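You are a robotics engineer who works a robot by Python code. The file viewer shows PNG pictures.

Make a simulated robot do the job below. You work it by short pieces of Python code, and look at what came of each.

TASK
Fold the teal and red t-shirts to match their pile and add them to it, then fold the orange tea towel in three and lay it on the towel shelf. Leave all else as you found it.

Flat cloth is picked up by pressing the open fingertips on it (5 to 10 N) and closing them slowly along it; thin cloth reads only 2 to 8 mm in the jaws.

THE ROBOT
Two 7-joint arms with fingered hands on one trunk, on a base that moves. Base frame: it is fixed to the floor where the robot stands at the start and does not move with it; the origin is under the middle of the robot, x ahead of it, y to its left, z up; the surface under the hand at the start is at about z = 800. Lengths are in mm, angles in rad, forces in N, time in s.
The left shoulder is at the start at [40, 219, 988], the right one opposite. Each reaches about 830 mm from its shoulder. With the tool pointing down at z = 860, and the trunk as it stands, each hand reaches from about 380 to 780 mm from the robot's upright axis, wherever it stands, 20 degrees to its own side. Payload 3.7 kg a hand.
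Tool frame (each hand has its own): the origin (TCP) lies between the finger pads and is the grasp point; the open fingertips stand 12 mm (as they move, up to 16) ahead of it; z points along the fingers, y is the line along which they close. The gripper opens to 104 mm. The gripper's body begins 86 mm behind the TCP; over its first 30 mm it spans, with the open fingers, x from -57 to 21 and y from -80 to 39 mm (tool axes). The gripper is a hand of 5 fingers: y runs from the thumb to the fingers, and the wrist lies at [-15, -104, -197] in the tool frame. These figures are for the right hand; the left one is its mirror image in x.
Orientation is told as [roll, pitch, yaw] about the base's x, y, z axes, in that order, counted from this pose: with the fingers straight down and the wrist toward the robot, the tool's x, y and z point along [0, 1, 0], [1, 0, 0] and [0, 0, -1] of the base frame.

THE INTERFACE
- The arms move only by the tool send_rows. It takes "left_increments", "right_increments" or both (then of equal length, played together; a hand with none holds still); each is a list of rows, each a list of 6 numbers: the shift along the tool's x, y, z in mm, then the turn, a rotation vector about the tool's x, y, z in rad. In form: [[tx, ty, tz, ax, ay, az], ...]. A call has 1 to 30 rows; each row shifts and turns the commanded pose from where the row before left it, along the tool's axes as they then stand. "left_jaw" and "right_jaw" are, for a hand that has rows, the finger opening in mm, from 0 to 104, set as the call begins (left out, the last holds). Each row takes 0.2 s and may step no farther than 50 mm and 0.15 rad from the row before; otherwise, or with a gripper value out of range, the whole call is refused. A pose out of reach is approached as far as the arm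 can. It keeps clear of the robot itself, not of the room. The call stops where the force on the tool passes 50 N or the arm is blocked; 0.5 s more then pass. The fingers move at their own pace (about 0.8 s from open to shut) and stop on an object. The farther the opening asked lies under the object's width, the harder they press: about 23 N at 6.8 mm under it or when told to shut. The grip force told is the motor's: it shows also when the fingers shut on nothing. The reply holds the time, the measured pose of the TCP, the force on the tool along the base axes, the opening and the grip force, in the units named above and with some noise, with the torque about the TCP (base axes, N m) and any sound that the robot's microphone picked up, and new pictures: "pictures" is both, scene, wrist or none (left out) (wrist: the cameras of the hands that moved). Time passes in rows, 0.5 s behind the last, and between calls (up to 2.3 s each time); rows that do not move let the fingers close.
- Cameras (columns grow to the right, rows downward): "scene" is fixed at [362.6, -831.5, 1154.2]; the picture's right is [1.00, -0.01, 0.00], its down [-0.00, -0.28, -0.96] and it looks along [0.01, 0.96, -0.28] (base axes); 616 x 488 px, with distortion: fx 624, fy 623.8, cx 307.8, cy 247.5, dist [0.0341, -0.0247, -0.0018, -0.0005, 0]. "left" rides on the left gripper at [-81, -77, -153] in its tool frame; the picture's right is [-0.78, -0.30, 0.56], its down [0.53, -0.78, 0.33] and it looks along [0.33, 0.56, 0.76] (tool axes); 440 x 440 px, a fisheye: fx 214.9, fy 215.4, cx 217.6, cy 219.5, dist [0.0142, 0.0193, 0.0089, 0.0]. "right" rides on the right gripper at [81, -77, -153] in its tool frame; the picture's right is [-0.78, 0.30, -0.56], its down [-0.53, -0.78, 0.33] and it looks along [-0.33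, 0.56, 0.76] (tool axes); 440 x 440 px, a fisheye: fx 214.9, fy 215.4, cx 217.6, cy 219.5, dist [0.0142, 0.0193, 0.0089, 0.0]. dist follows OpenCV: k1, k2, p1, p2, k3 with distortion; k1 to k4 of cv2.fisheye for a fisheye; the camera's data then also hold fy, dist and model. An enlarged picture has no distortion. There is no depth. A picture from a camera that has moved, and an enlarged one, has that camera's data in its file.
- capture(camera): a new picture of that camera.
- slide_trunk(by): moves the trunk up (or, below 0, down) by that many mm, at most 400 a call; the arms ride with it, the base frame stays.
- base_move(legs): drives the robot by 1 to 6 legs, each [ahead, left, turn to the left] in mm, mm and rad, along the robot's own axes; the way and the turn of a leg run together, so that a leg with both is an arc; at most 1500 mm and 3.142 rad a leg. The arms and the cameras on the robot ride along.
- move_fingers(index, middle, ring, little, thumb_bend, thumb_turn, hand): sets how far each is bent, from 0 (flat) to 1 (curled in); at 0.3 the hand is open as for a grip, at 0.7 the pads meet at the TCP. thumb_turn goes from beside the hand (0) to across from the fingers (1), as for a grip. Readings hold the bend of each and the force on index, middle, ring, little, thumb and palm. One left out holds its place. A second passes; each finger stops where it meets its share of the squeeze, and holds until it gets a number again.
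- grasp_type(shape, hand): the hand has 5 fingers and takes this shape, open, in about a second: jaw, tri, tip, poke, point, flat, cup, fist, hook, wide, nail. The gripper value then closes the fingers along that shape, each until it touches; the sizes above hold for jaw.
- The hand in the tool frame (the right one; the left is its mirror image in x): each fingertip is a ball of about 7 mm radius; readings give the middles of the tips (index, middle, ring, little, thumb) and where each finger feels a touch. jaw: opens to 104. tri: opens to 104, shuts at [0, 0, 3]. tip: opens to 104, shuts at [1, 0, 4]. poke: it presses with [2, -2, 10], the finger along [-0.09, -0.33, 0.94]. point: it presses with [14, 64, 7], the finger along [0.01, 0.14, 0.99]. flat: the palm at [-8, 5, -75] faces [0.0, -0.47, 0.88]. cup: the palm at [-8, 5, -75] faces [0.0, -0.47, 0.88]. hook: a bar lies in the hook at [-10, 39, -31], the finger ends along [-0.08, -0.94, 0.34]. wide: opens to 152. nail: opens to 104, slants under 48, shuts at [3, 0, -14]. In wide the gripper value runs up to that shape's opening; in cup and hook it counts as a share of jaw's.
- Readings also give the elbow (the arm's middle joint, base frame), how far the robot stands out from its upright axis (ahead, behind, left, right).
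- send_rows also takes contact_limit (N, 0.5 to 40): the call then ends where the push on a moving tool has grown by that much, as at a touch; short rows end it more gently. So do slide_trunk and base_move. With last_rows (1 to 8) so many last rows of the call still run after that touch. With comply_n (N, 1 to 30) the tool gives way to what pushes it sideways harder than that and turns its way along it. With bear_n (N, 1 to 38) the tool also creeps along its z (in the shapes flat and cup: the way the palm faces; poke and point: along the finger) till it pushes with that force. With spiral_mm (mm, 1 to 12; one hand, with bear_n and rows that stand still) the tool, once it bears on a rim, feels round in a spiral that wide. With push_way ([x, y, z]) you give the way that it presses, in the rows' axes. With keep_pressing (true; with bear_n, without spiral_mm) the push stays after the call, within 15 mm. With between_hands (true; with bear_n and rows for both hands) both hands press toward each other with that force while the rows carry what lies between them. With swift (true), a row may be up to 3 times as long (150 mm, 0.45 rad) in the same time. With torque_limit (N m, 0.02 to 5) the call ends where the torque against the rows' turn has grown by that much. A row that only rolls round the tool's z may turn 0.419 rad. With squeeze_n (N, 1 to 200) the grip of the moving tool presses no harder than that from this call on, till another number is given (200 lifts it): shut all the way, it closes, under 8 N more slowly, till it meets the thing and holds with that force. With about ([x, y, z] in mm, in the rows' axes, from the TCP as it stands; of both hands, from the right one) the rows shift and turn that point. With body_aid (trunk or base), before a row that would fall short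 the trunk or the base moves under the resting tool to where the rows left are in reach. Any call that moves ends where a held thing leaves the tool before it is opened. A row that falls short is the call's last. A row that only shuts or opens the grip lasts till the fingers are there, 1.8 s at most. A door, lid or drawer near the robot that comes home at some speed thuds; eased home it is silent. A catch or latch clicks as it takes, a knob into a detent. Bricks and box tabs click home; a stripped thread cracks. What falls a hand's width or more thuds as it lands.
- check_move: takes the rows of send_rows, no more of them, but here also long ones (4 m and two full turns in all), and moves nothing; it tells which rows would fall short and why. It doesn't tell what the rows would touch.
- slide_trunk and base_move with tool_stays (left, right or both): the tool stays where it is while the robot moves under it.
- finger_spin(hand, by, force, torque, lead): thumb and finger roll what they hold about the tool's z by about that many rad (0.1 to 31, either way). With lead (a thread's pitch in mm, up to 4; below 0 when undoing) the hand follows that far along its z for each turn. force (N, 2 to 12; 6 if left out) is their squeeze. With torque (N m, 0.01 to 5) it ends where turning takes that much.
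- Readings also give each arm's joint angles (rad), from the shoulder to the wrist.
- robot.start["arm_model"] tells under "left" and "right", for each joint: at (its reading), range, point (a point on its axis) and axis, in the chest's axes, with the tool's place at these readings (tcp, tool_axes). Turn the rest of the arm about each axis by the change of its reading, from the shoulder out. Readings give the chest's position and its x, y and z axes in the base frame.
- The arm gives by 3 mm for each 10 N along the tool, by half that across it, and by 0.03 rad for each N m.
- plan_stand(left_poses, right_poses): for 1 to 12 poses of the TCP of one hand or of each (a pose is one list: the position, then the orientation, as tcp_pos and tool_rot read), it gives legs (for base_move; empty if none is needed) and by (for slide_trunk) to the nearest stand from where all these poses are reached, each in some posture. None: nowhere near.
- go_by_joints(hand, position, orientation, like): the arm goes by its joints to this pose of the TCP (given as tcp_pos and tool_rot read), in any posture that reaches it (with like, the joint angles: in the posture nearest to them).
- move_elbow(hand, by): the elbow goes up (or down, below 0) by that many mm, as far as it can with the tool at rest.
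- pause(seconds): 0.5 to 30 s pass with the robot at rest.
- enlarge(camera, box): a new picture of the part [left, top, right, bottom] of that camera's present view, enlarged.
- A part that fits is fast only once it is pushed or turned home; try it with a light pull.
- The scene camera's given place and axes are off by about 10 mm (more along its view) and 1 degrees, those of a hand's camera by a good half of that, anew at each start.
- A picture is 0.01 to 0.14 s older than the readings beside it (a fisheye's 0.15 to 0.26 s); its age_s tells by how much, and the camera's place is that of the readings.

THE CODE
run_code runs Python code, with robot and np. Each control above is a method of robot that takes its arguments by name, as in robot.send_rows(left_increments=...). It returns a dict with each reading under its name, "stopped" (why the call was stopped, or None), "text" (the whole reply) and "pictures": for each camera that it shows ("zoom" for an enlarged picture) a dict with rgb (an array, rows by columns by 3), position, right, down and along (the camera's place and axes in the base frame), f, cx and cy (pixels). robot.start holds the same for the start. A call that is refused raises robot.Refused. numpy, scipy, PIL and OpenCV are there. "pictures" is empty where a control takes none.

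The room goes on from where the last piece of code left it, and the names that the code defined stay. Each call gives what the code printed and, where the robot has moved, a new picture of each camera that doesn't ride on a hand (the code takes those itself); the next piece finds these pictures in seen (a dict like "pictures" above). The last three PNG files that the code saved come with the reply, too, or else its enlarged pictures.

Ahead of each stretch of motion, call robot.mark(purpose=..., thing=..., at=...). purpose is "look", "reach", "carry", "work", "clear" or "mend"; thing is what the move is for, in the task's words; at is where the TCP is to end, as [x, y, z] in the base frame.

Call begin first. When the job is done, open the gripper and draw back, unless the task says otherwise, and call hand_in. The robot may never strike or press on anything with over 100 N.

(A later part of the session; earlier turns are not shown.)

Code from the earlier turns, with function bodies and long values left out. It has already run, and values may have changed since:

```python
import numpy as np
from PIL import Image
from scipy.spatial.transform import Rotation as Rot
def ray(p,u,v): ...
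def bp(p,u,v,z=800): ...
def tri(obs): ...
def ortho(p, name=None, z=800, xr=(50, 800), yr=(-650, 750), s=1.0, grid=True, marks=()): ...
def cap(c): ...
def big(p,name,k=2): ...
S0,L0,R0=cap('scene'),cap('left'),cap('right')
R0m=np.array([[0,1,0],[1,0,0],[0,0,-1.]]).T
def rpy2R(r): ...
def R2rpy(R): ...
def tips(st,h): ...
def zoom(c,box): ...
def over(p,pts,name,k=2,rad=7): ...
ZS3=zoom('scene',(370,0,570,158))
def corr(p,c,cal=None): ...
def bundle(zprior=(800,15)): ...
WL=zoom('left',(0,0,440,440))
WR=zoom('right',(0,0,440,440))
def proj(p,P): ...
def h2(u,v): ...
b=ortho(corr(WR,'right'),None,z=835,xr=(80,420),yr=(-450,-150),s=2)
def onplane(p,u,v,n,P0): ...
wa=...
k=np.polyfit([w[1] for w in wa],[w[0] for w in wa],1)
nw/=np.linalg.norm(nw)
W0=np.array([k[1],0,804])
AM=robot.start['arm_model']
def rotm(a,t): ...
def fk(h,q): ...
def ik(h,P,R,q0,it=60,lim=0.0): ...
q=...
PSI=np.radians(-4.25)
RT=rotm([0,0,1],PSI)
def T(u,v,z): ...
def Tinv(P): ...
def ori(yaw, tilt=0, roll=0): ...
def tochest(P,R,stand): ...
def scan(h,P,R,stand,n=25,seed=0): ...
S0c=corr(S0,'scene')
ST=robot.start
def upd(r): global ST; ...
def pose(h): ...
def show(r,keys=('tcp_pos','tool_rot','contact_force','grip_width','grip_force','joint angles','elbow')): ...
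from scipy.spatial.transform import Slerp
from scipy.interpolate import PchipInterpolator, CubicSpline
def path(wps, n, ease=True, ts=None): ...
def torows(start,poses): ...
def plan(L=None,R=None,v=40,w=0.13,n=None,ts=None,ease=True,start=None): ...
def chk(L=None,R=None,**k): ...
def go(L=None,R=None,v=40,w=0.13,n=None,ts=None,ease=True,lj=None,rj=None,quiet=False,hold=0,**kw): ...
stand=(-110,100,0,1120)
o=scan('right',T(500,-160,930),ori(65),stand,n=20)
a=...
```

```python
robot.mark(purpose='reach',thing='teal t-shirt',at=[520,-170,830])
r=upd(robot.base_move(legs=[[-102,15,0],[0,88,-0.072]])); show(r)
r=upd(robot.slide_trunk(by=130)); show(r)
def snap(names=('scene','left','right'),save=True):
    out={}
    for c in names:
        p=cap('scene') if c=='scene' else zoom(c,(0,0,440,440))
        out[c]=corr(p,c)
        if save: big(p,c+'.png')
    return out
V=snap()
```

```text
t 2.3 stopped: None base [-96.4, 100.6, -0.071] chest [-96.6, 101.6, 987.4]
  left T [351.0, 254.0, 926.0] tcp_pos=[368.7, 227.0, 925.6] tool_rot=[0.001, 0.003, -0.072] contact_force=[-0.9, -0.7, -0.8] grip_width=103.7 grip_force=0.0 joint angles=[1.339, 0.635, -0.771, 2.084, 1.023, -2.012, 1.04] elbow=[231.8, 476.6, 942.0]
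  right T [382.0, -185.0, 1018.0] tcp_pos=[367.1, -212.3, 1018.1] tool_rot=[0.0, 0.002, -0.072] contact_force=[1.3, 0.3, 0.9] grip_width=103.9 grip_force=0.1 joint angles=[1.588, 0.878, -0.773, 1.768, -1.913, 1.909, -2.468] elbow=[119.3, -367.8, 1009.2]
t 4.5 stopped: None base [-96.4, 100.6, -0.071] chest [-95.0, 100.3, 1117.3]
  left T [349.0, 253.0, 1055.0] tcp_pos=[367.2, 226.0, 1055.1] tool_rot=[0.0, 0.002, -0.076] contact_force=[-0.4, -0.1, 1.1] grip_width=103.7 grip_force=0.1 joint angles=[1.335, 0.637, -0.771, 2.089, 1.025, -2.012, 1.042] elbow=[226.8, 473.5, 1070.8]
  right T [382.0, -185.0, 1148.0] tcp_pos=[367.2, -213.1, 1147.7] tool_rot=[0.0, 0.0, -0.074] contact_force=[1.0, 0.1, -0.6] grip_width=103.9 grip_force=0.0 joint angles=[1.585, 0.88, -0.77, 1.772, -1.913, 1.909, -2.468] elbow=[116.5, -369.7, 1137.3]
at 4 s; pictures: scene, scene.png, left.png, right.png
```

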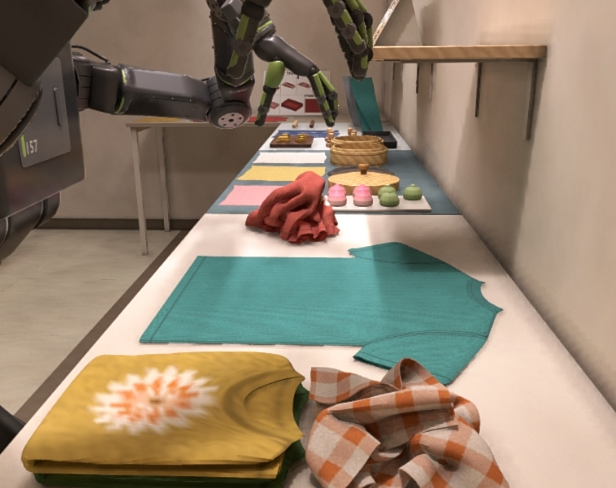

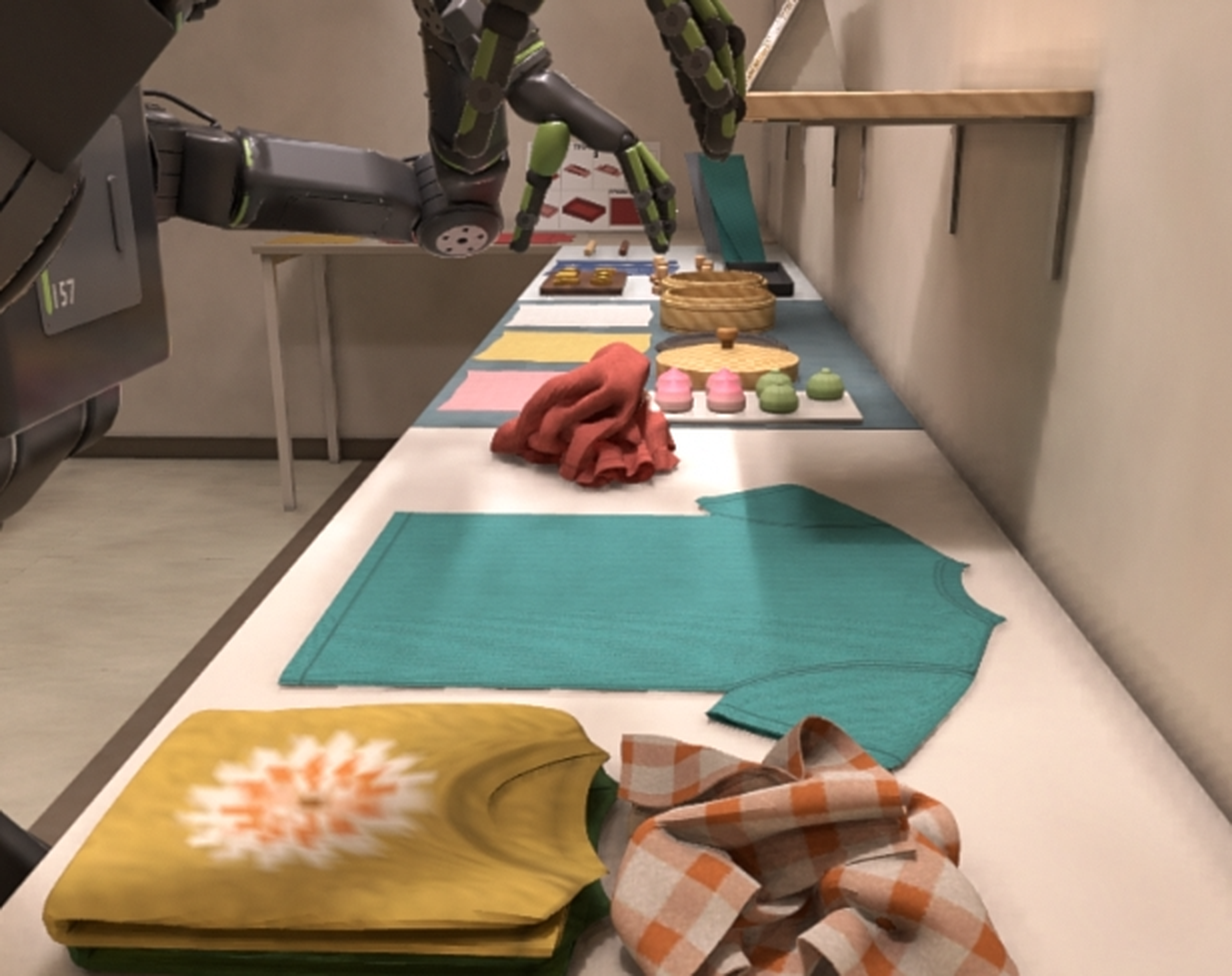

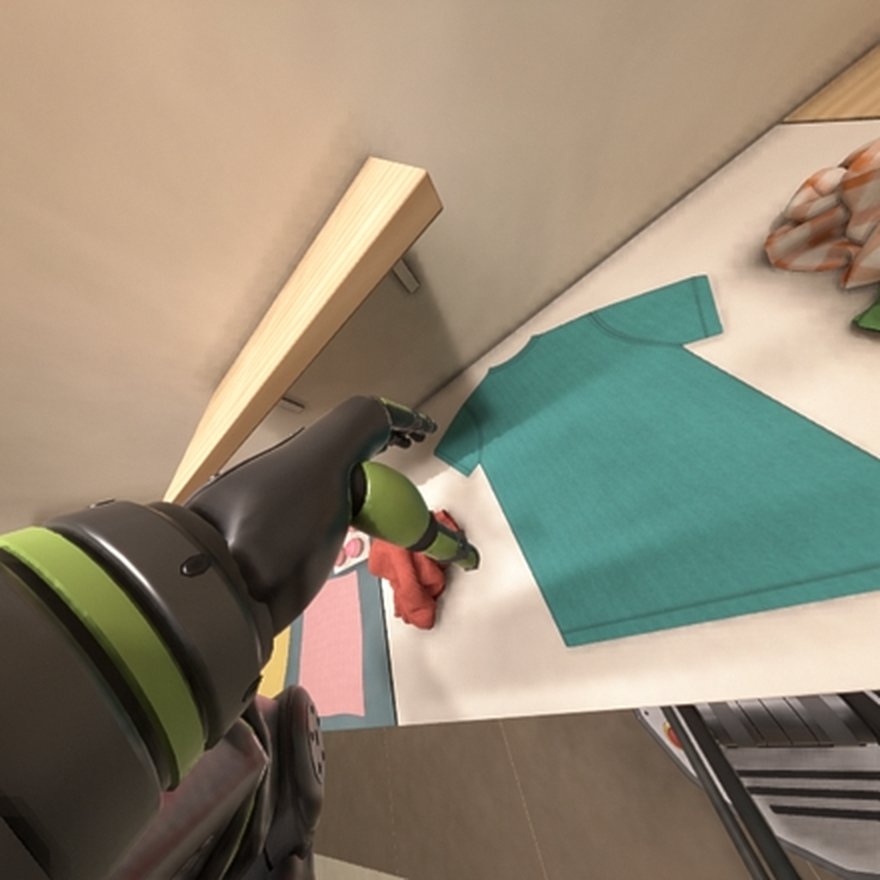

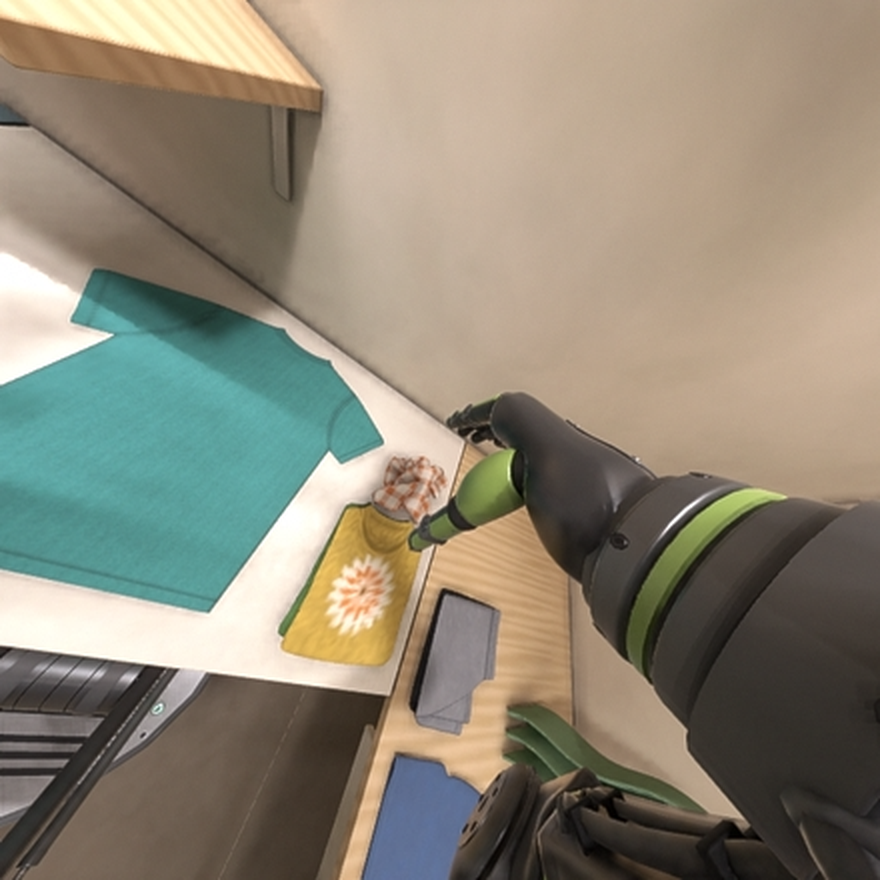

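```python
def orthoT(p,name=None,z=806,ur=(50,760),vr=(-450,680),s=1.0,grid=True,marks=()):
    q=dict(p)
    for k in('position','right','down','along'): q[k]=RT.T@np.array(p[k])
    return ortho(q,name,z,ur,vr,s,grid,marks)
def bpT(p,u,v,z=806): return np.round(Tinv(bp(p,*h2(u,v),z)),1)
orthoT(V['left'],'a.png');orthoT(V['right'],'b.png')
Z=zoom('scene',(330,0,470,140));big(Z,'c.png')
X,e=tri([(V['left'],*h2(427,171)),(V['right'],*h2(0,17))]); print('shelf front corner (rough)',Tinv(X),e)
print(bpT(V['left'],427,171,1169),bpT(V['left'],372,156,1169),bpT(V['left'],443,208,1151),bpT(V['right'],321,90,1169),bpT(V['right'],321,111,1151))
```

```text
shelf front corner (rough) [ 453.5099776   142.65633803 1168.22067207] [array([0.3, 0.3]), array([-0.4, -0.8])]
[ 451.2  143.2 1169. ] [ 737.5  139.9 1169. ] [ 459.4  142.  1151. ] [ 711.8  145.4 1169. ] [ 721.   149.3 1151. ]
at 4 s; pictures: a.png, b.png, c.png
```

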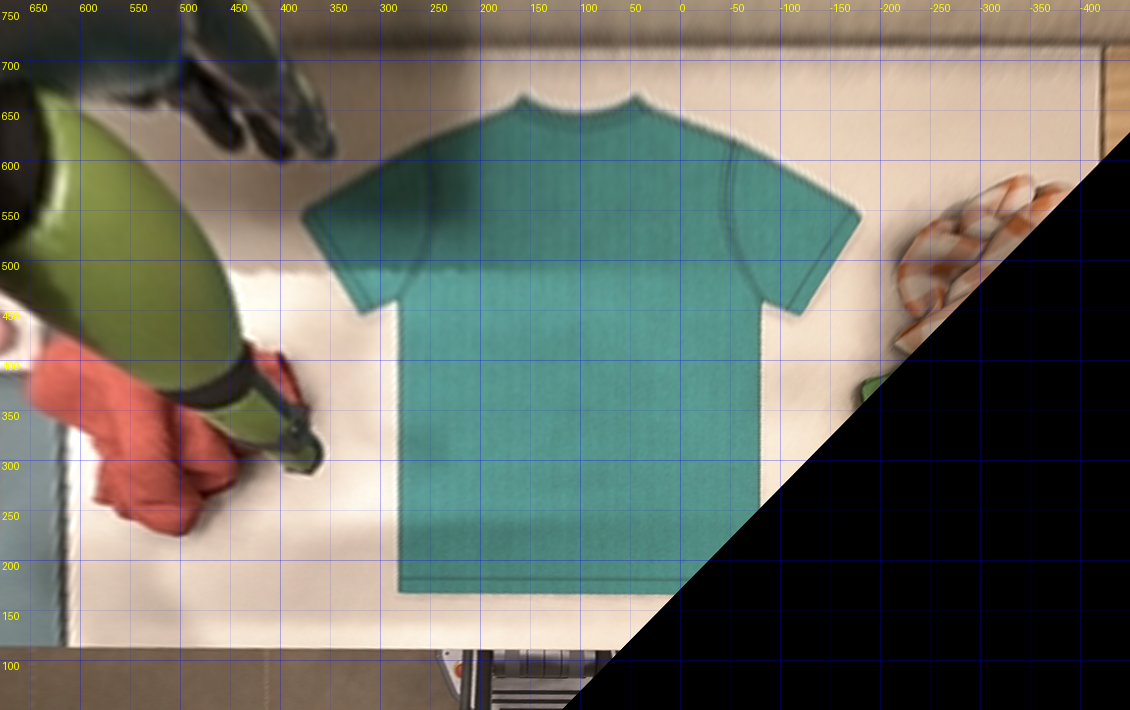

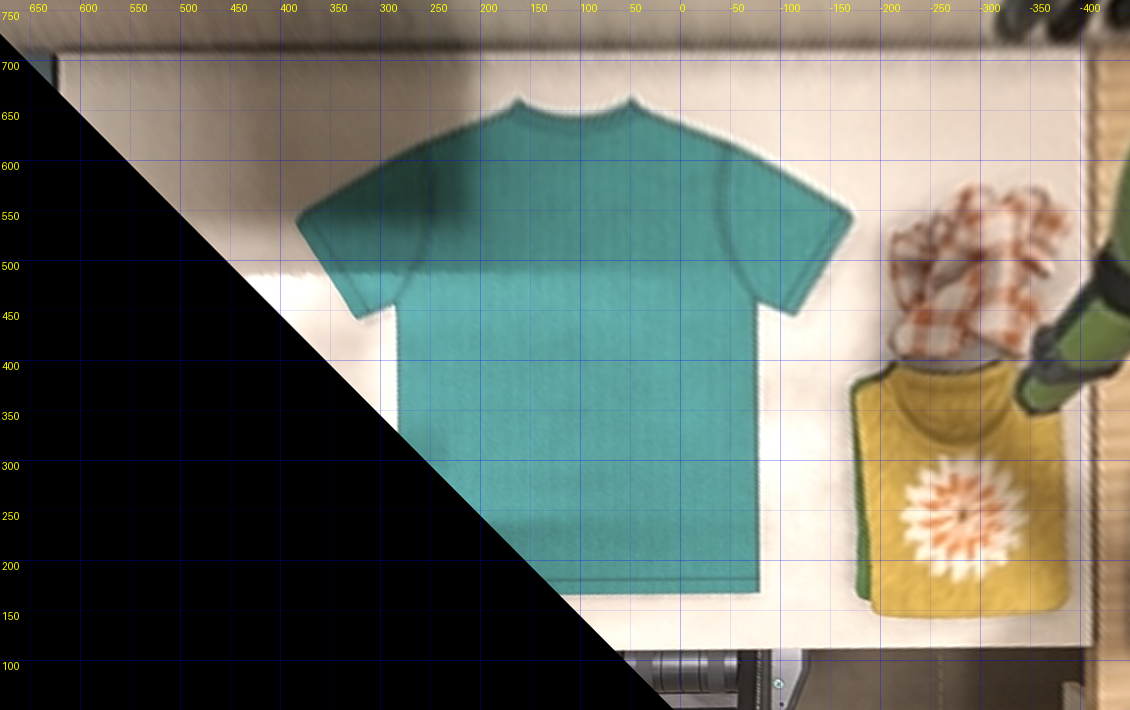

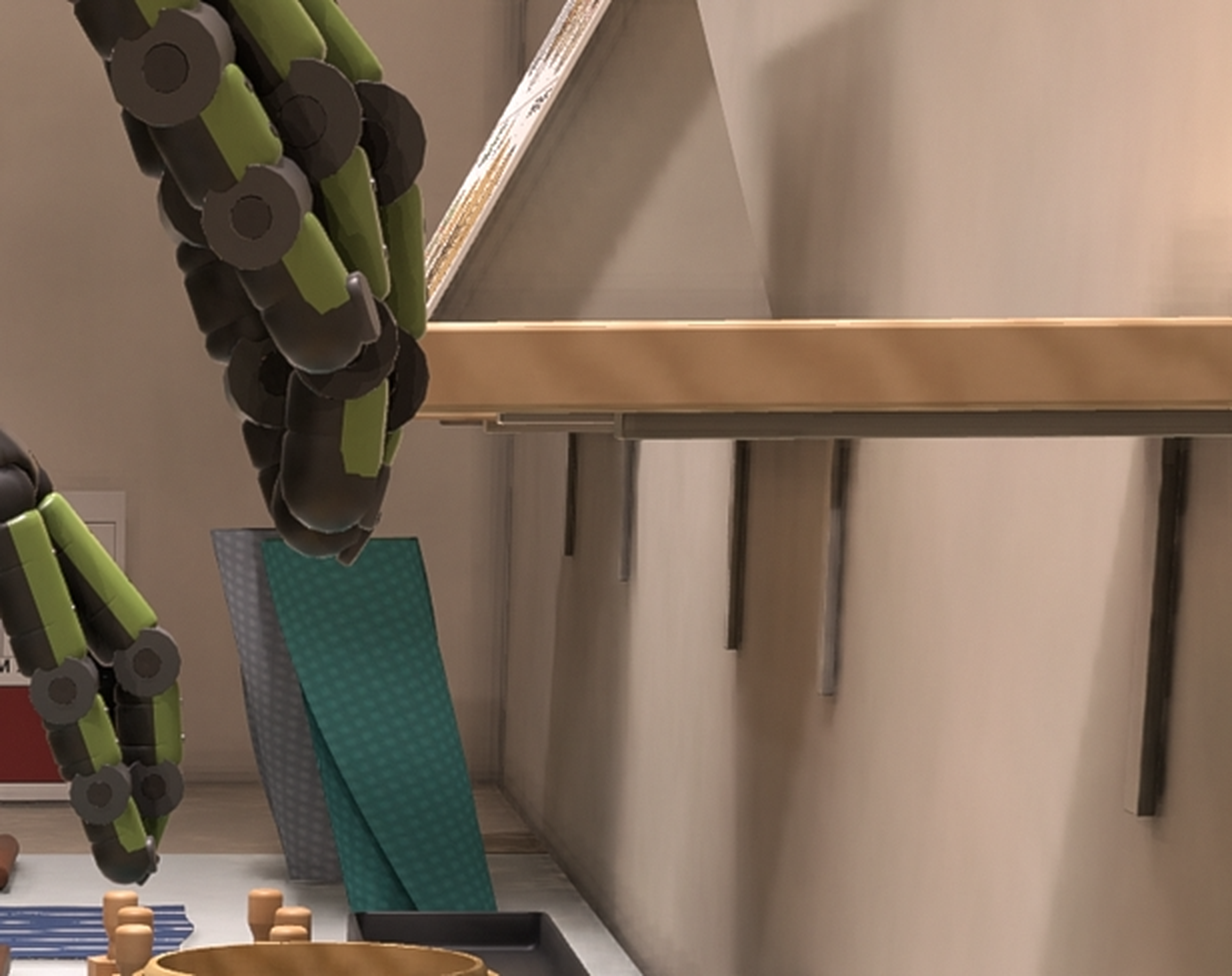

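```python
def stand_now():
    c=Tinv(ST['chest position']); return (c[0],c[1],np.degrees(ST['robot x, y, heading'][2]-PSI),c[2])
def spheres(h,q,stand):
    p,R,pts,axs=fk(h,q); sg=1 if h=='right' else -1
    S=[]
    for t in (0.4,0.7): S.append((pts[1]+t*(pts[3]-pts[1]),55,'upper'))
    S.append((pts[3],65,'elbow'))
    for t in (0.25,0.5,0.75): S.append((pts[3]+t*(pts[5]-pts[3]),50,'fore'))
    S.append((pts[5],55,'wrist'))
    for c,r,nm in [([-15,-71,-153],45,'flange'),([-15,-30,-120],42,'palm'),([-17,20,-90],40,'knuckle'),([-17,25,-45],35,'fingers'),([0,-35,-60],20,'thumb'),([81,-77,-153],25,'cam')]:
        S.append((p+R@(np.array(c)*[sg,1,1]),r,nm))
    u,v,hd,zc=stand; Rb=rotm([0,0,1],np.radians(hd))
    return [(Rb@c+[u,v,zc],r,nm) for c,r,nm in S], Rb@p+[u,v,zc]
BOX={'shelf':([453,143,1145],[720,610,1170]),'wall':([713,-2000,0],[900,3000,3000]),'table':([112,-420,760],[720,1500,804]),
     'pile':([145,-385,800],[400,-170,840]),'towel':([395,-390,800],[580,-205,880]),'red':([230,380,800],[430,600,925]),'brk':([700,180,1030],[720,205,1150])}
def boxd(c,b): return np.linalg.norm(np.maximum(0,np.maximum(np.array(b[0])-c,c-np.array(b[1]))))
def clear(h,q,stand,skip=()):
    S,_=spheres(h,q,stand); return min((round(boxd(c,b)-r),nm,k) for c,r,nm in S for k,b in BOX.items() if k not in skip and not(k in('table','pile') and nm in('fingers','thumb')))
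def mutual(ql,qr,stand):
    A,_=spheres('left',ql,stand);B,_=spheres('right',qr,stand); return min((round(np.linalg.norm(a-b)-r-s),n,m) for a,r,n in A for b,s,m in B)
def lean(R,deg,axis=(0,1,0)):
    # turn about a table axis; +deg about v tips the top of the hand toward the wall
    return rotm(RT@np.array(axis,float),np.radians(deg))@R
def sim(h,poses,q0,stand=None,every=1,lim=0.05,pr=True):
    stand=stand or stand_now(); q=np.array(q0); Q=[]
    for i,(P,R) in enumerate(poses):
        q,e=ik(h,*tochest(P,R,stand),q,lim=lim); Q.append(q)
        if pr and (i%every==0 or i==len(poses)-1 or e>3e-3): print(h,i,np.round(Tinv(P)),'err',round(e*200,1),np.round(q,2),clear(h,q,stand))
    return Q
sd=stand_now(); print(sd)
preR=(T(520,-150,900),ori(60))
o=scan('right',*preR,sd,n=20)
for a in o[:4]: print(round(a[0],2),np.round(a[1],2),np.round(a[2]))
qa=np.array(ST['right_joint angles']); qb=[a for a in o if a[1][5]<0 and a[1][4]>0][0][1]
for t in np.linspace(0,1,11):
    q=qa+(qb-qa)*t; print(np.round(spheres('right',q,sd)[1]),clear('right',q,sd),mutual(ST['left_joint angles'],q,sd))
sim('right',path([preR,(T(532,-133,818),ori(60)),(T(532,0,910),lean(ori(70),-12)),(T(532,134,830),lean(ori(80),-20))],10),qb)
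chk(R=[preR])
```

```text
(np.float64(-102.17184915104968), np.float64(92.98388699691549), np.float64(0.18199965457115586), np.float64(1117.3))
0.7 [ 1.28  0.63 -1.    0.97  1.62 -1.3  -0.83] [ 296. -393. 1052.]
0.33 [ 1.06  0.32 -0.15  0.97  0.89 -1.68 -0.95] [ 311. -317.  987.]
0.19 [ 1.32 -0.2   1.11  0.98 -0.47 -1.81 -1.58] [ 346. -175. 1050.]
0.19 [ 1.36 -0.21  1.19  0.98  2.58  1.79  1.53] [ 347. -170. 1060.]
[ 383. -186. 1150.] (231, 'elbow', 'pile') (243, 'cam', 'cam')
[ 385.  -87. 1160.] (224, 'elbow', 'pile') (250, 'cam', 'cam')
[ 376.  -14. 1216.] (171, 'fingers', 'shelf') (204, 'cam', 'fingers')
[ 387.    7. 1301.] (167, 'fingers', 'shelf') (196, 'cam', 'fingers')
[ 438.  -28. 1374.] (201, 'elbow', 'pile') (246, 'cam', 'fingers')
[ 522. -101. 1394.] (158, 'fingers', 'wall') (312, 'cam', 'knuckle')
[ 610. -180. 1339.] (90, 'fingers', 'wall') (348, 'cam', 'wrist')
[ 666. -232. 1220.] (41, 'fingers', 'wall') (360, 'cam', 'wrist')
[ 667. -239. 1077.] (31, 'fingers', 'wall') (372, 'cam', 'wrist')
[ 611. -204.  959.] (65, 'fingers', 'wall') (371, 'cam', 'upper')
[ 520. -150.  900.] (59, 'fingers', 'towel') (355, 'cam', 'cam')
right 0 [ 522. -149.  884.] err 0.0 [ 1.26  0.62 -1.    0.95  1.62 -1.28 -0.85] (49, 'fingers', 'towel')
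right 1 [ 527. -144.  842.] err 0.0 [ 1.2   0.58 -1.01  0.88  1.61 -1.22 -0.92] (18, 'thumb', 'towel')
right 2 [ 533. -130.  819.] err 0.0 [ 1.17  0.53 -1.01  0.84  1.6  -1.17 -0.95] (25, 'thumb', 'towel')
right 3 [534. -94. 849.] err 0.1 [ 1.2   0.54 -1.03  0.98  1.57 -1.14 -0.89] (65, 'thumb', 'towel')
right 4 [533. -42. 893.] err 0.1 [ 1.25  0.5  -1.05  1.1   1.52 -1.14 -0.78] (127, 'fingers', 'wall')
right 5 [532.   7. 910.] err 0.0 [ 1.28  0.44 -1.07  1.15  1.46 -1.1  -0.74] (132, 'fingers', 'wall')
right 6 [532.  53. 898.] err 0.0 [ 1.27  0.36 -1.11  1.14  1.41 -1.05 -0.74] (132, 'elbow', 'pile')
right 7 [532.  97. 868.] err 0.0 [ 1.24  0.26 -1.14  1.08  1.36 -0.97 -0.78] (116, 'knuckle', 'table')
right 8 [532. 125. 841.] err 0.0 [ 1.2   0.19 -1.17  1.02  1.33 -0.9  -0.83] (88, 'knuckle', 'table')
right 9 [532. 134. 830.] err 0.0 [ 1.19  0.16 -1.18  0.99  1.32 -0.88 -0.85] (77, 'knuckle', 'table')
11 rows; right hand would fall short: row 6, 7, 8, 9, 10, 11 (row 6: joint 7 at its end (1 is at the shoulder); short by 27.0 mm and 0.105 rad; another posture of the arm reaches the last pose; with body_aid the robot looks for a place from which the rows are in reach)
right fingertips at the last pose, as now bent (base frame): [[534.0, -136.0, 898.0], [548.0, -145.0, 897.0], [562.0, -154.0, 901.0], [574.0, -165.0, 920.0], [473.0, -236.0, 899.0]]
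at 4 s; pictures: scene
```

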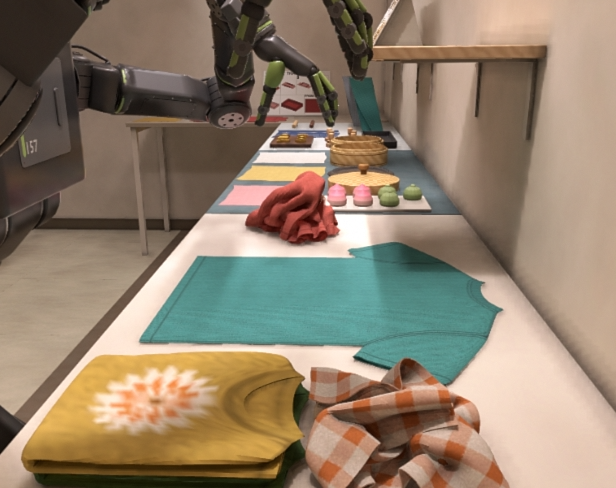

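```python
P1=T(420,-160,1000);R1=ori(55)
q1,e=ik('right',*tochest(P1,R1,sd),qb); print(np.round(q1,2),e)
for t in np.linspace(0,1,11):
    q=qa+(q1-qa)*t; print(np.round(spheres('right',q,sd)[1]),clear('right',q,sd))
robot.mark(purpose='reach',thing='teal t-shirt, right sleeve',at=P1.tolist())
try:
    r=upd(robot.go_by_joints(hand='right',position=P1.tolist(),orientation=R2rpy(R1).tolist(),like=q1.tolist())); show(r)
except robot.Refused as ex: print('refused',ex)
```

```text
[ 1.31  0.95 -0.93  1.57  1.66 -1.4  -0.39] 0.0007603209291711128
[ 383. -186. 1150.] (231, 'elbow', 'pile')
[ 374.  -87. 1164.] (225, 'elbow', 'pile')
[ 347.  -15. 1222.] (181, 'fingers', 'shelf')
[ 335.    8. 1311.] (185, 'fingers', 'shelf')
[ 361.  -23. 1393.] (207, 'elbow', 'pile')
[ 427.  -90. 1430.] (202, 'elbow', 'pile')
[ 508. -160. 1396.] (196, 'elbow', 'pile')
[ 567. -206. 1299.] (147, 'fingers', 'wall')
[ 573. -214. 1172.] (130, 'fingers', 'wall')
[ 519. -191. 1061.] (159, 'fingers', 'wall')
[ 420. -160. 1000.] (139, 'fingers', 'towel')
t 10.3 stopped: None base [-96.4, 100.6, -0.071] chest [-94.9, 100.3, 1117.7]
  left T [351.0, 251.0, 1055.0] tcp_pos=[368.7, 224.3, 1055.1] tool_rot=[0.0, 0.001, -0.076] contact_force=[-1.3, 0.4, -0.2] grip_width=103.7 grip_force=0.0 joint angles=[1.344, 0.641, -0.78, 2.087, 1.03, -2.005, 1.047] elbow=[228.1, 477.9, 1073.4]
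  right T [419.0, -160.0, 1001.0] tcp_pos=[405.9, -190.5, 1000.7] tool_rot=[-0.003, 0.002, 0.886] contact_force=[-0.7, -0.3, 0.1] grip_width=103.9 grip_force=0.1 joint angles=[1.295, 0.937, -0.89, 1.567, 1.639, -1.422, -0.387] elbow=[104.3, -378.6, 1075.2]
at 10 s; pictures: scene
```

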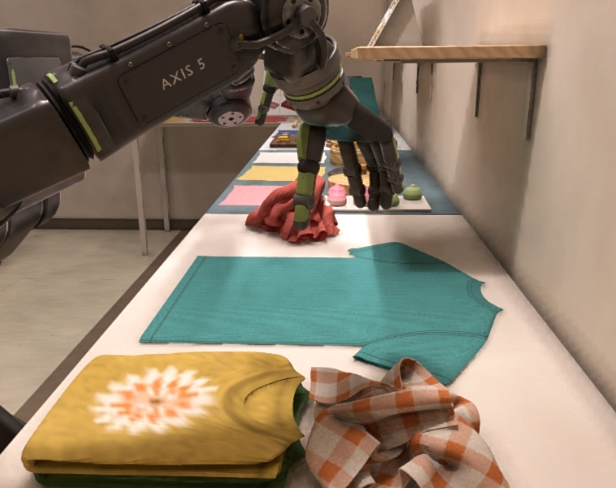

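```python
ZT=804
gR=(T(523.5,-147.6,845),ori(60)); gL=(T(190,-65,845),ori(-90))
L=[(T(225,20,940),ori(-65)),gL]; R=[(T(500,-152,915),ori(59)),gR]
rows,PP=plan(L,R,ts=[0,0.68,1])
QL=sim('left',PP['left'],ST['left_joint angles'],every=4);QR=sim('right',PP['right'],ST['right_joint angles'],every=6)
print(min(mutual(a,b,sd) for a,b in zip(QL,QR)))
r=chk(L,R,ts=[0,0.68,1])
if 'short' not in r['text']:
    robot.mark(purpose='reach',thing='teal t-shirt, right sleeve and hem corner',at=gR[0].tolist())
    go(L,R,ts=[0,0.68,1],lj=36,rj=36)
    print(ST['left_fingertips'],ST['right_fingertips'])
    V=snap(save=False)
    big(zoom('left',(140,160,320,340)),'a.png');big(zoom('right',(120,160,300,340)),'b.png')
```

```text
left 0 [ 348.  245. 1054.] err 0.0 [ 1.37  0.66 -0.83  2.1   1.07 -1.96  1.07] (45, 'knuckle', 'shelf')
left 4 [ 291.  149. 1020.] err 0.0 [ 1.31  0.51 -0.89  2.23  1.11 -1.83  0.96] (68, 'elbow', 'red')
left 8 [240.  52. 963.] err 0.0 [ 1.2   0.33 -1.05  2.22  1.05 -1.61  0.69] (28, 'elbow', 'red')
left 12 [202. -33. 888.] err 0.0 [ 1.09  0.16 -1.25  2.03  1.02 -1.35  0.3 ] (-1, 'elbow', 'red')
left 15 [190. -65. 845.] err 0.1 [ 1.04  0.09 -1.34  1.89  1.04 -1.24  0.09] (6, 'elbow', 'red')
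right 0 [ 421. -160. 1000.] err 0.0 [ 1.29  0.94 -0.89  1.56  1.64 -1.42 -0.39] (139, 'fingers', 'towel')
right 6 [ 475. -155.  955.] err 0.0 [ 1.27  0.79 -0.93  1.3   1.6  -1.37 -0.59] (100, 'fingers', 'towel')
right 12 [ 515. -150.  876.] err 0.0 [ 1.21  0.64 -0.96  1.01  1.58 -1.27 -0.83] (42, 'thumb', 'towel')
right 15 [ 524. -148.  845.] err 0.0 [ 1.18  0.59 -0.97  0.91  1.58 -1.23 -0.91] (17, 'thumb', 'towel')
(118, 'knuckle', 'elbow')
16 rows; every row is in reach
left fingertips at the last pose, as now bent (base frame): [[175.0, -135.0, 843.0], [192.0, -137.0, 842.0], [208.0, -140.0, 846.0], [224.0, -138.0, 865.0], [189.0, -19.0, 844.0]]
right fingertips at the last pose, as now bent (base frame): [[540.0, -134.0, 841.0], [554.0, -143.0, 840.0], [569.0, -153.0, 844.0], [580.0, -163.0, 863.0], [479.0, -235.0, 842.0]]
t 14.4 stopped: None base [-96.4, 100.6, -0.071] chest [-96.8, 99.5, 1118.7]
  left T [189.0, -64.0, 846.0] tcp_pos=[184.2, -77.5, 846.1] tool_rot=[-0.005, -0.001, -1.639] contact_force=[-0.6, 0.1, 0.4] grip_width=36.7 grip_force=0.0 joint angles=[1.148, 0.113, -1.429, 1.895, 1.096, -1.14, 0.157] elbow=[247.4, 314.0, 987.9]
  right T [525.0, -147.0, 845.0] tcp_pos=[513.1, -185.1, 845.4] tool_rot=[0.004, -0.004, 0.97] contact_force=[-0.4, 0.9, 0.1] grip_width=36.0 grip_force=0.0 joint angles=[1.18, 0.579, -0.942, 0.902, 1.564, -1.246, -0.909] elbow=[171.5, -295.1, 1025.5]
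   left joints allow a turn about the tool's z of: [1.92, -1.92] | right joints allow a turn about the tool's z of: [2.793, -0.349]
[[-6.5, 24.3, 4.2], [10.5, 25.5, 3.5], [27.3, 25.7, 0.3], [43.0, 28.2, -12.5], [-0.1, -24.8, 3.5]] [[6.6, 24.9, 3.6], [-10.8, 24.8, 3.5], [-27.4, 26.2, 0.2], [-43.4, 27.7, -11.0], [0.4, -25.2, 2.9]]
at 14 s; pictures: scene, a.png, b.png
```

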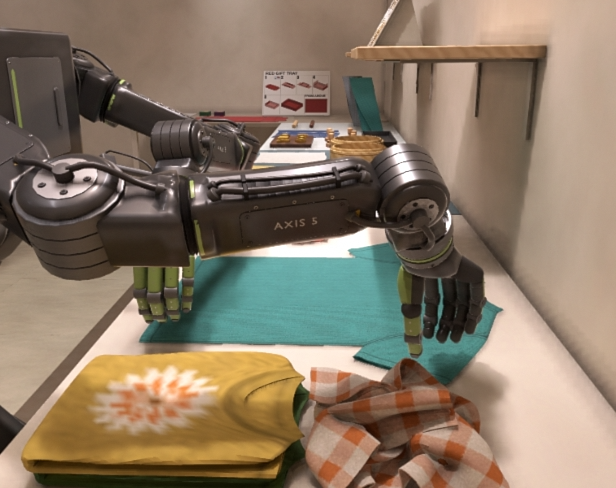

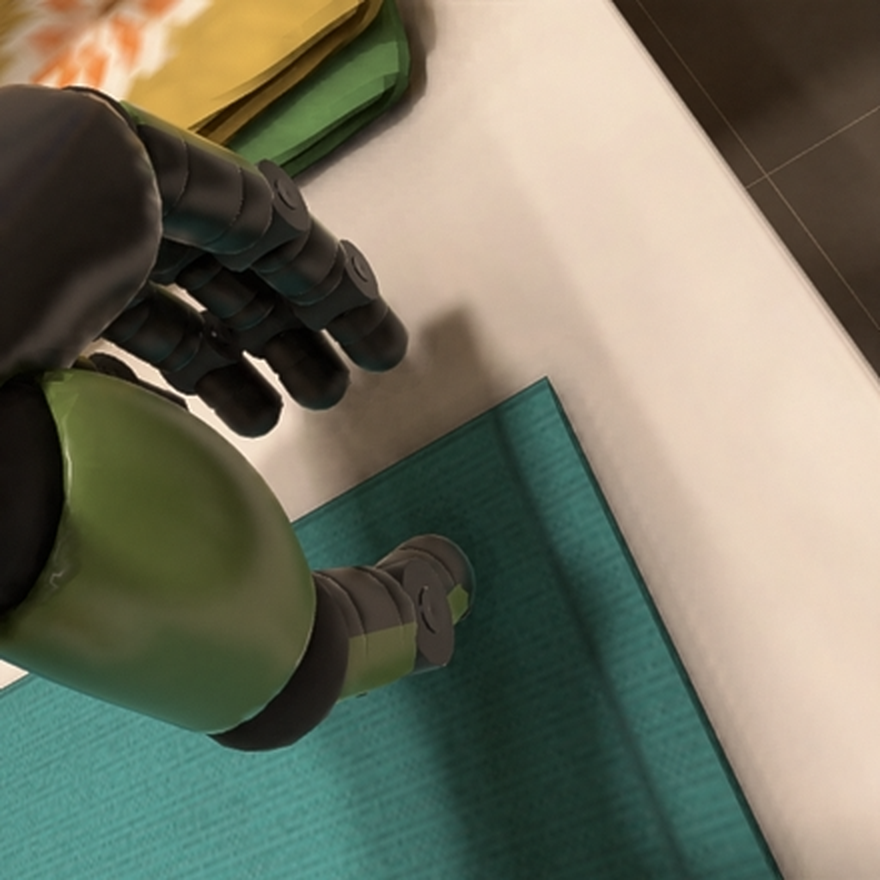

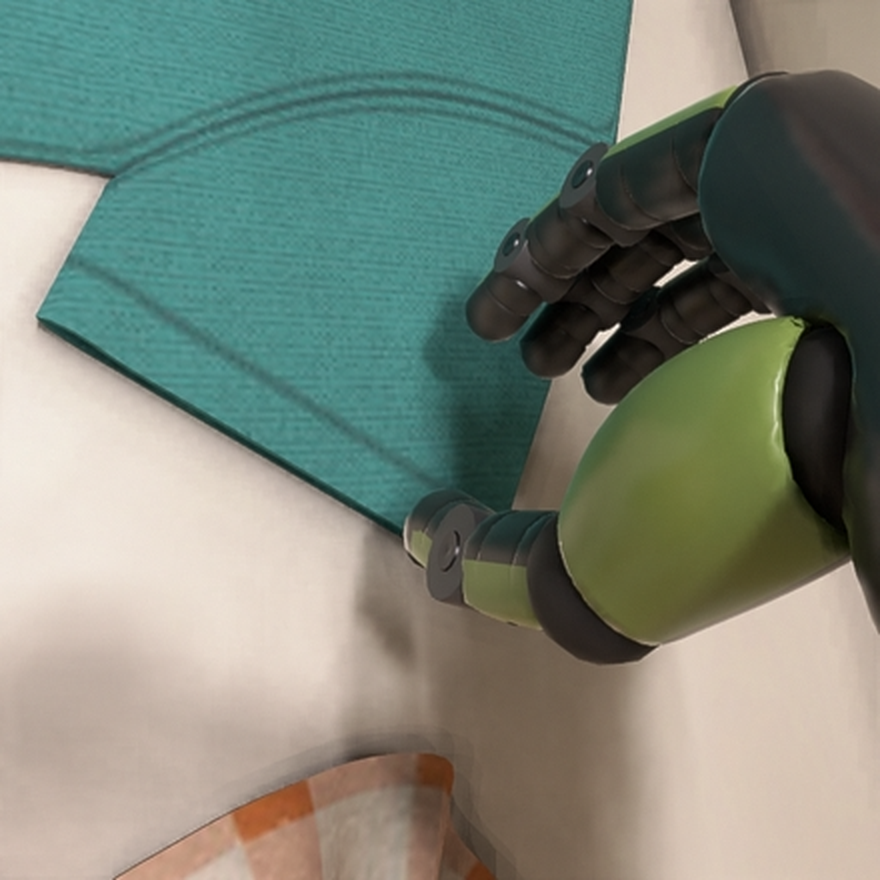

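```python
r=go([(T(190,-65,822),ori(-90))],[(T(523.5,-147.6,822),ori(60))],v=12,quiet=True)
Z6=[0.]*6
r=upd(robot.send_rows(left_increments=[Z6]*6,right_increments=[Z6]*6,bear_n=7)); show(r,('tcp_pos','tool_rot','contact_force','grip_width','finger forces','fingertips'))
print(tips(ST,'left')[:,2]-7,tips(ST,'right')[:,2]-7)
big(zoom('left',(170,190,290,310)),'a.png');big(zoom('right',(150,190,270,310)),'b.png')
```

```text
t 17.1 stopped: None base [-96.4, 100.6, -0.071] chest [-97.4, 102.1, 1119.3]
  left T [191.0, -66.0, 813.0] tcp_pos=[185.6, -79.5, 813.0] tool_rot=[0.007, 0.004, -1.649] contact_force=[0.4, 0.3, 9.0] grip_width=35.7 finger forces=[0.0, 0.0, 0.0, 0.0, 0.0, 0.0] fingertips=[[-6.5, 24.3, 4.2], [10.5, 25.5, 3.5], [27.3, 25.7, 0.3], [43.0, 28.2, -12.5], [-0.3, -25.4, 3.5]]
  right T [523.0, -148.0, 813.0] tcp_pos=[510.6, -186.5, 812.8] tool_rot=[-0.002, -0.005, 0.979] contact_force=[-0.8, 0.5, 6.7] grip_width=36.4 finger forces=[0.1, 0.0, 0.0, 0.0, 0.0, 0.0] fingertips=[[6.0, 23.9, 3.9], [-10.2, 23.8, 3.7], [-27.4, 26.2, 0.2], [-43.4, 27.7, -11.0], [0.4, -25.2, 2.9]]
   left joints allow a turn about the tool's z of: [1.745, -1.92] | right joints allow a turn about the tool's z of: [2.793, -0.349]
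[801.65743749 802.47161283 805.78830693 818.68778919 802.59961351] [802.00755621 802.23945289 805.78580163 817.02513878 802.77324259]
at 17 s; pictures: scene, a.png, b.png
```

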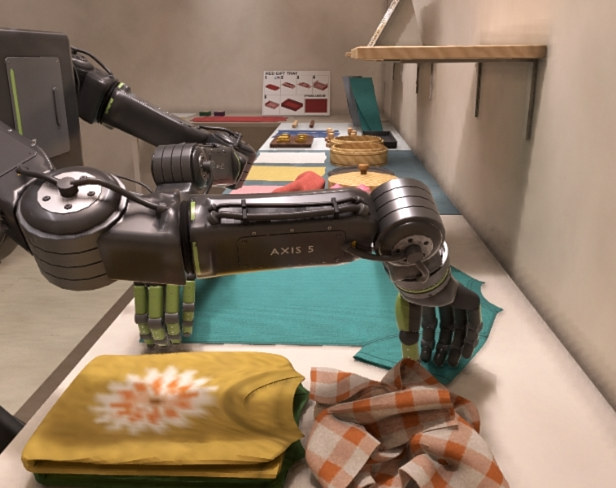

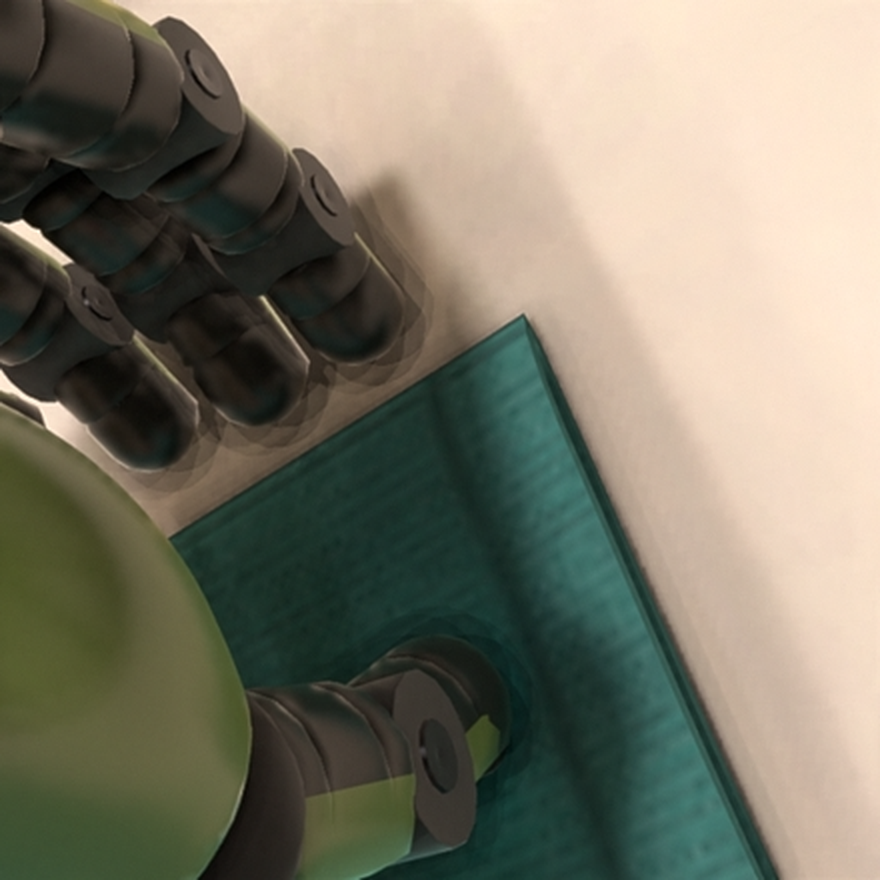

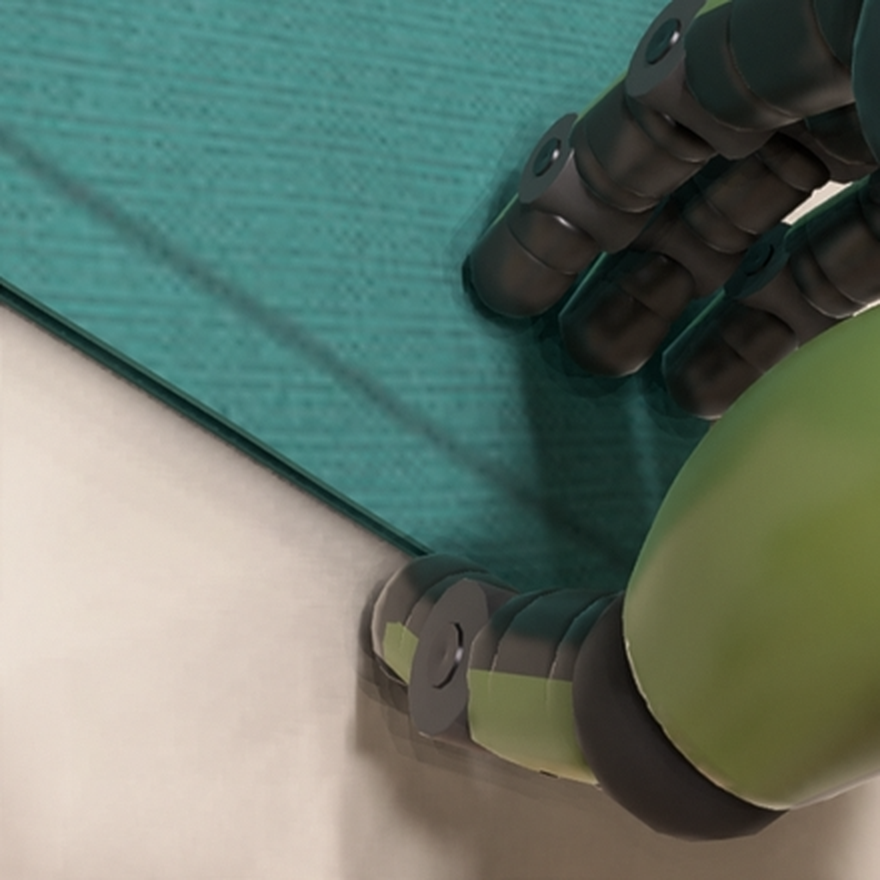

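```python
robot.mark(purpose='work',thing='teal t-shirt: pinch the right side',at=T(532,-134,813).tolist())
def closestep(j,dl,dr,n=2,f=7,**kw):
    a={}
    if dl is not None: a.update(left_increments=[[0,dl/n,0,0,0,0]]*n,left_jaw=j)
    if dr is not None: a.update(right_increments=[[0,dr/n,0,0,0,0]]*n,right_jaw=j)
    return upd(robot.send_rows(**a,bear_n=f,**kw))
K=('tcp_pos','contact_force','grip_width','grip_force','finger forces')
r=closestep(24,-5,5); show(r,K)
r=closestep(13,-5,5); show(r,K)
big(zoom('left',(170,190,290,310)),'a.png');big(zoom('right',(150,190,270,310)),'b.png')
```

```text
t 18.1 stopped: None base [-96.4, 100.6, -0.071] chest [-95.9, 101.3, 1118.6]
  left T [190.0, -59.0, 811.0] tcp_pos=[185.6, -72.9, 811.3] contact_force=[-0.2, 0.8, 2.5] grip_width=25.1 grip_force=10.0 finger forces=[0.0, 0.0, 0.0, 0.0, 0.1, 0.0]
  right T [527.0, -142.0, 811.0] tcp_pos=[514.8, -180.9, 811.0] contact_force=[-0.7, 0.6, 4.8] grip_width=21.9 grip_force=10.3 finger forces=[0.1, 0.0, 0.0, 0.1, 0.0, 0.0]
   left joints allow a turn about the tool's z of: [1.92, -1.92] | right joints allow a turn about the tool's z of: [2.793, -0.349]
t 19.1 stopped: None base [-96.4, 100.5, -0.071] chest [-97.7, 101.1, 1118.2]
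  left T [190.0, -57.0, 812.0] tcp_pos=[185.2, -71.0, 811.6] contact_force=[0.0, -1.4, 6.7] grip_width=11.4 grip_force=6.7 finger forces=[3.9, 0.0, 0.0, 0.0, 0.1, 0.1]
  right T [528.0, -139.0, 810.0] tcp_pos=[515.8, -178.2, 810.5] contact_force=[-1.7, -0.7, 7.6] grip_width=11.3 grip_force=3.4 finger forces=[0.1, 0.0, 0.0, 0.0, 0.0, 0.0]
   left joints allow a turn about the tool's z of: [1.92, -2.094] | right joints allow a turn about the tool's z of: [2.618, -0.175]
at 19 s; pictures: scene, a.png, b.png
```

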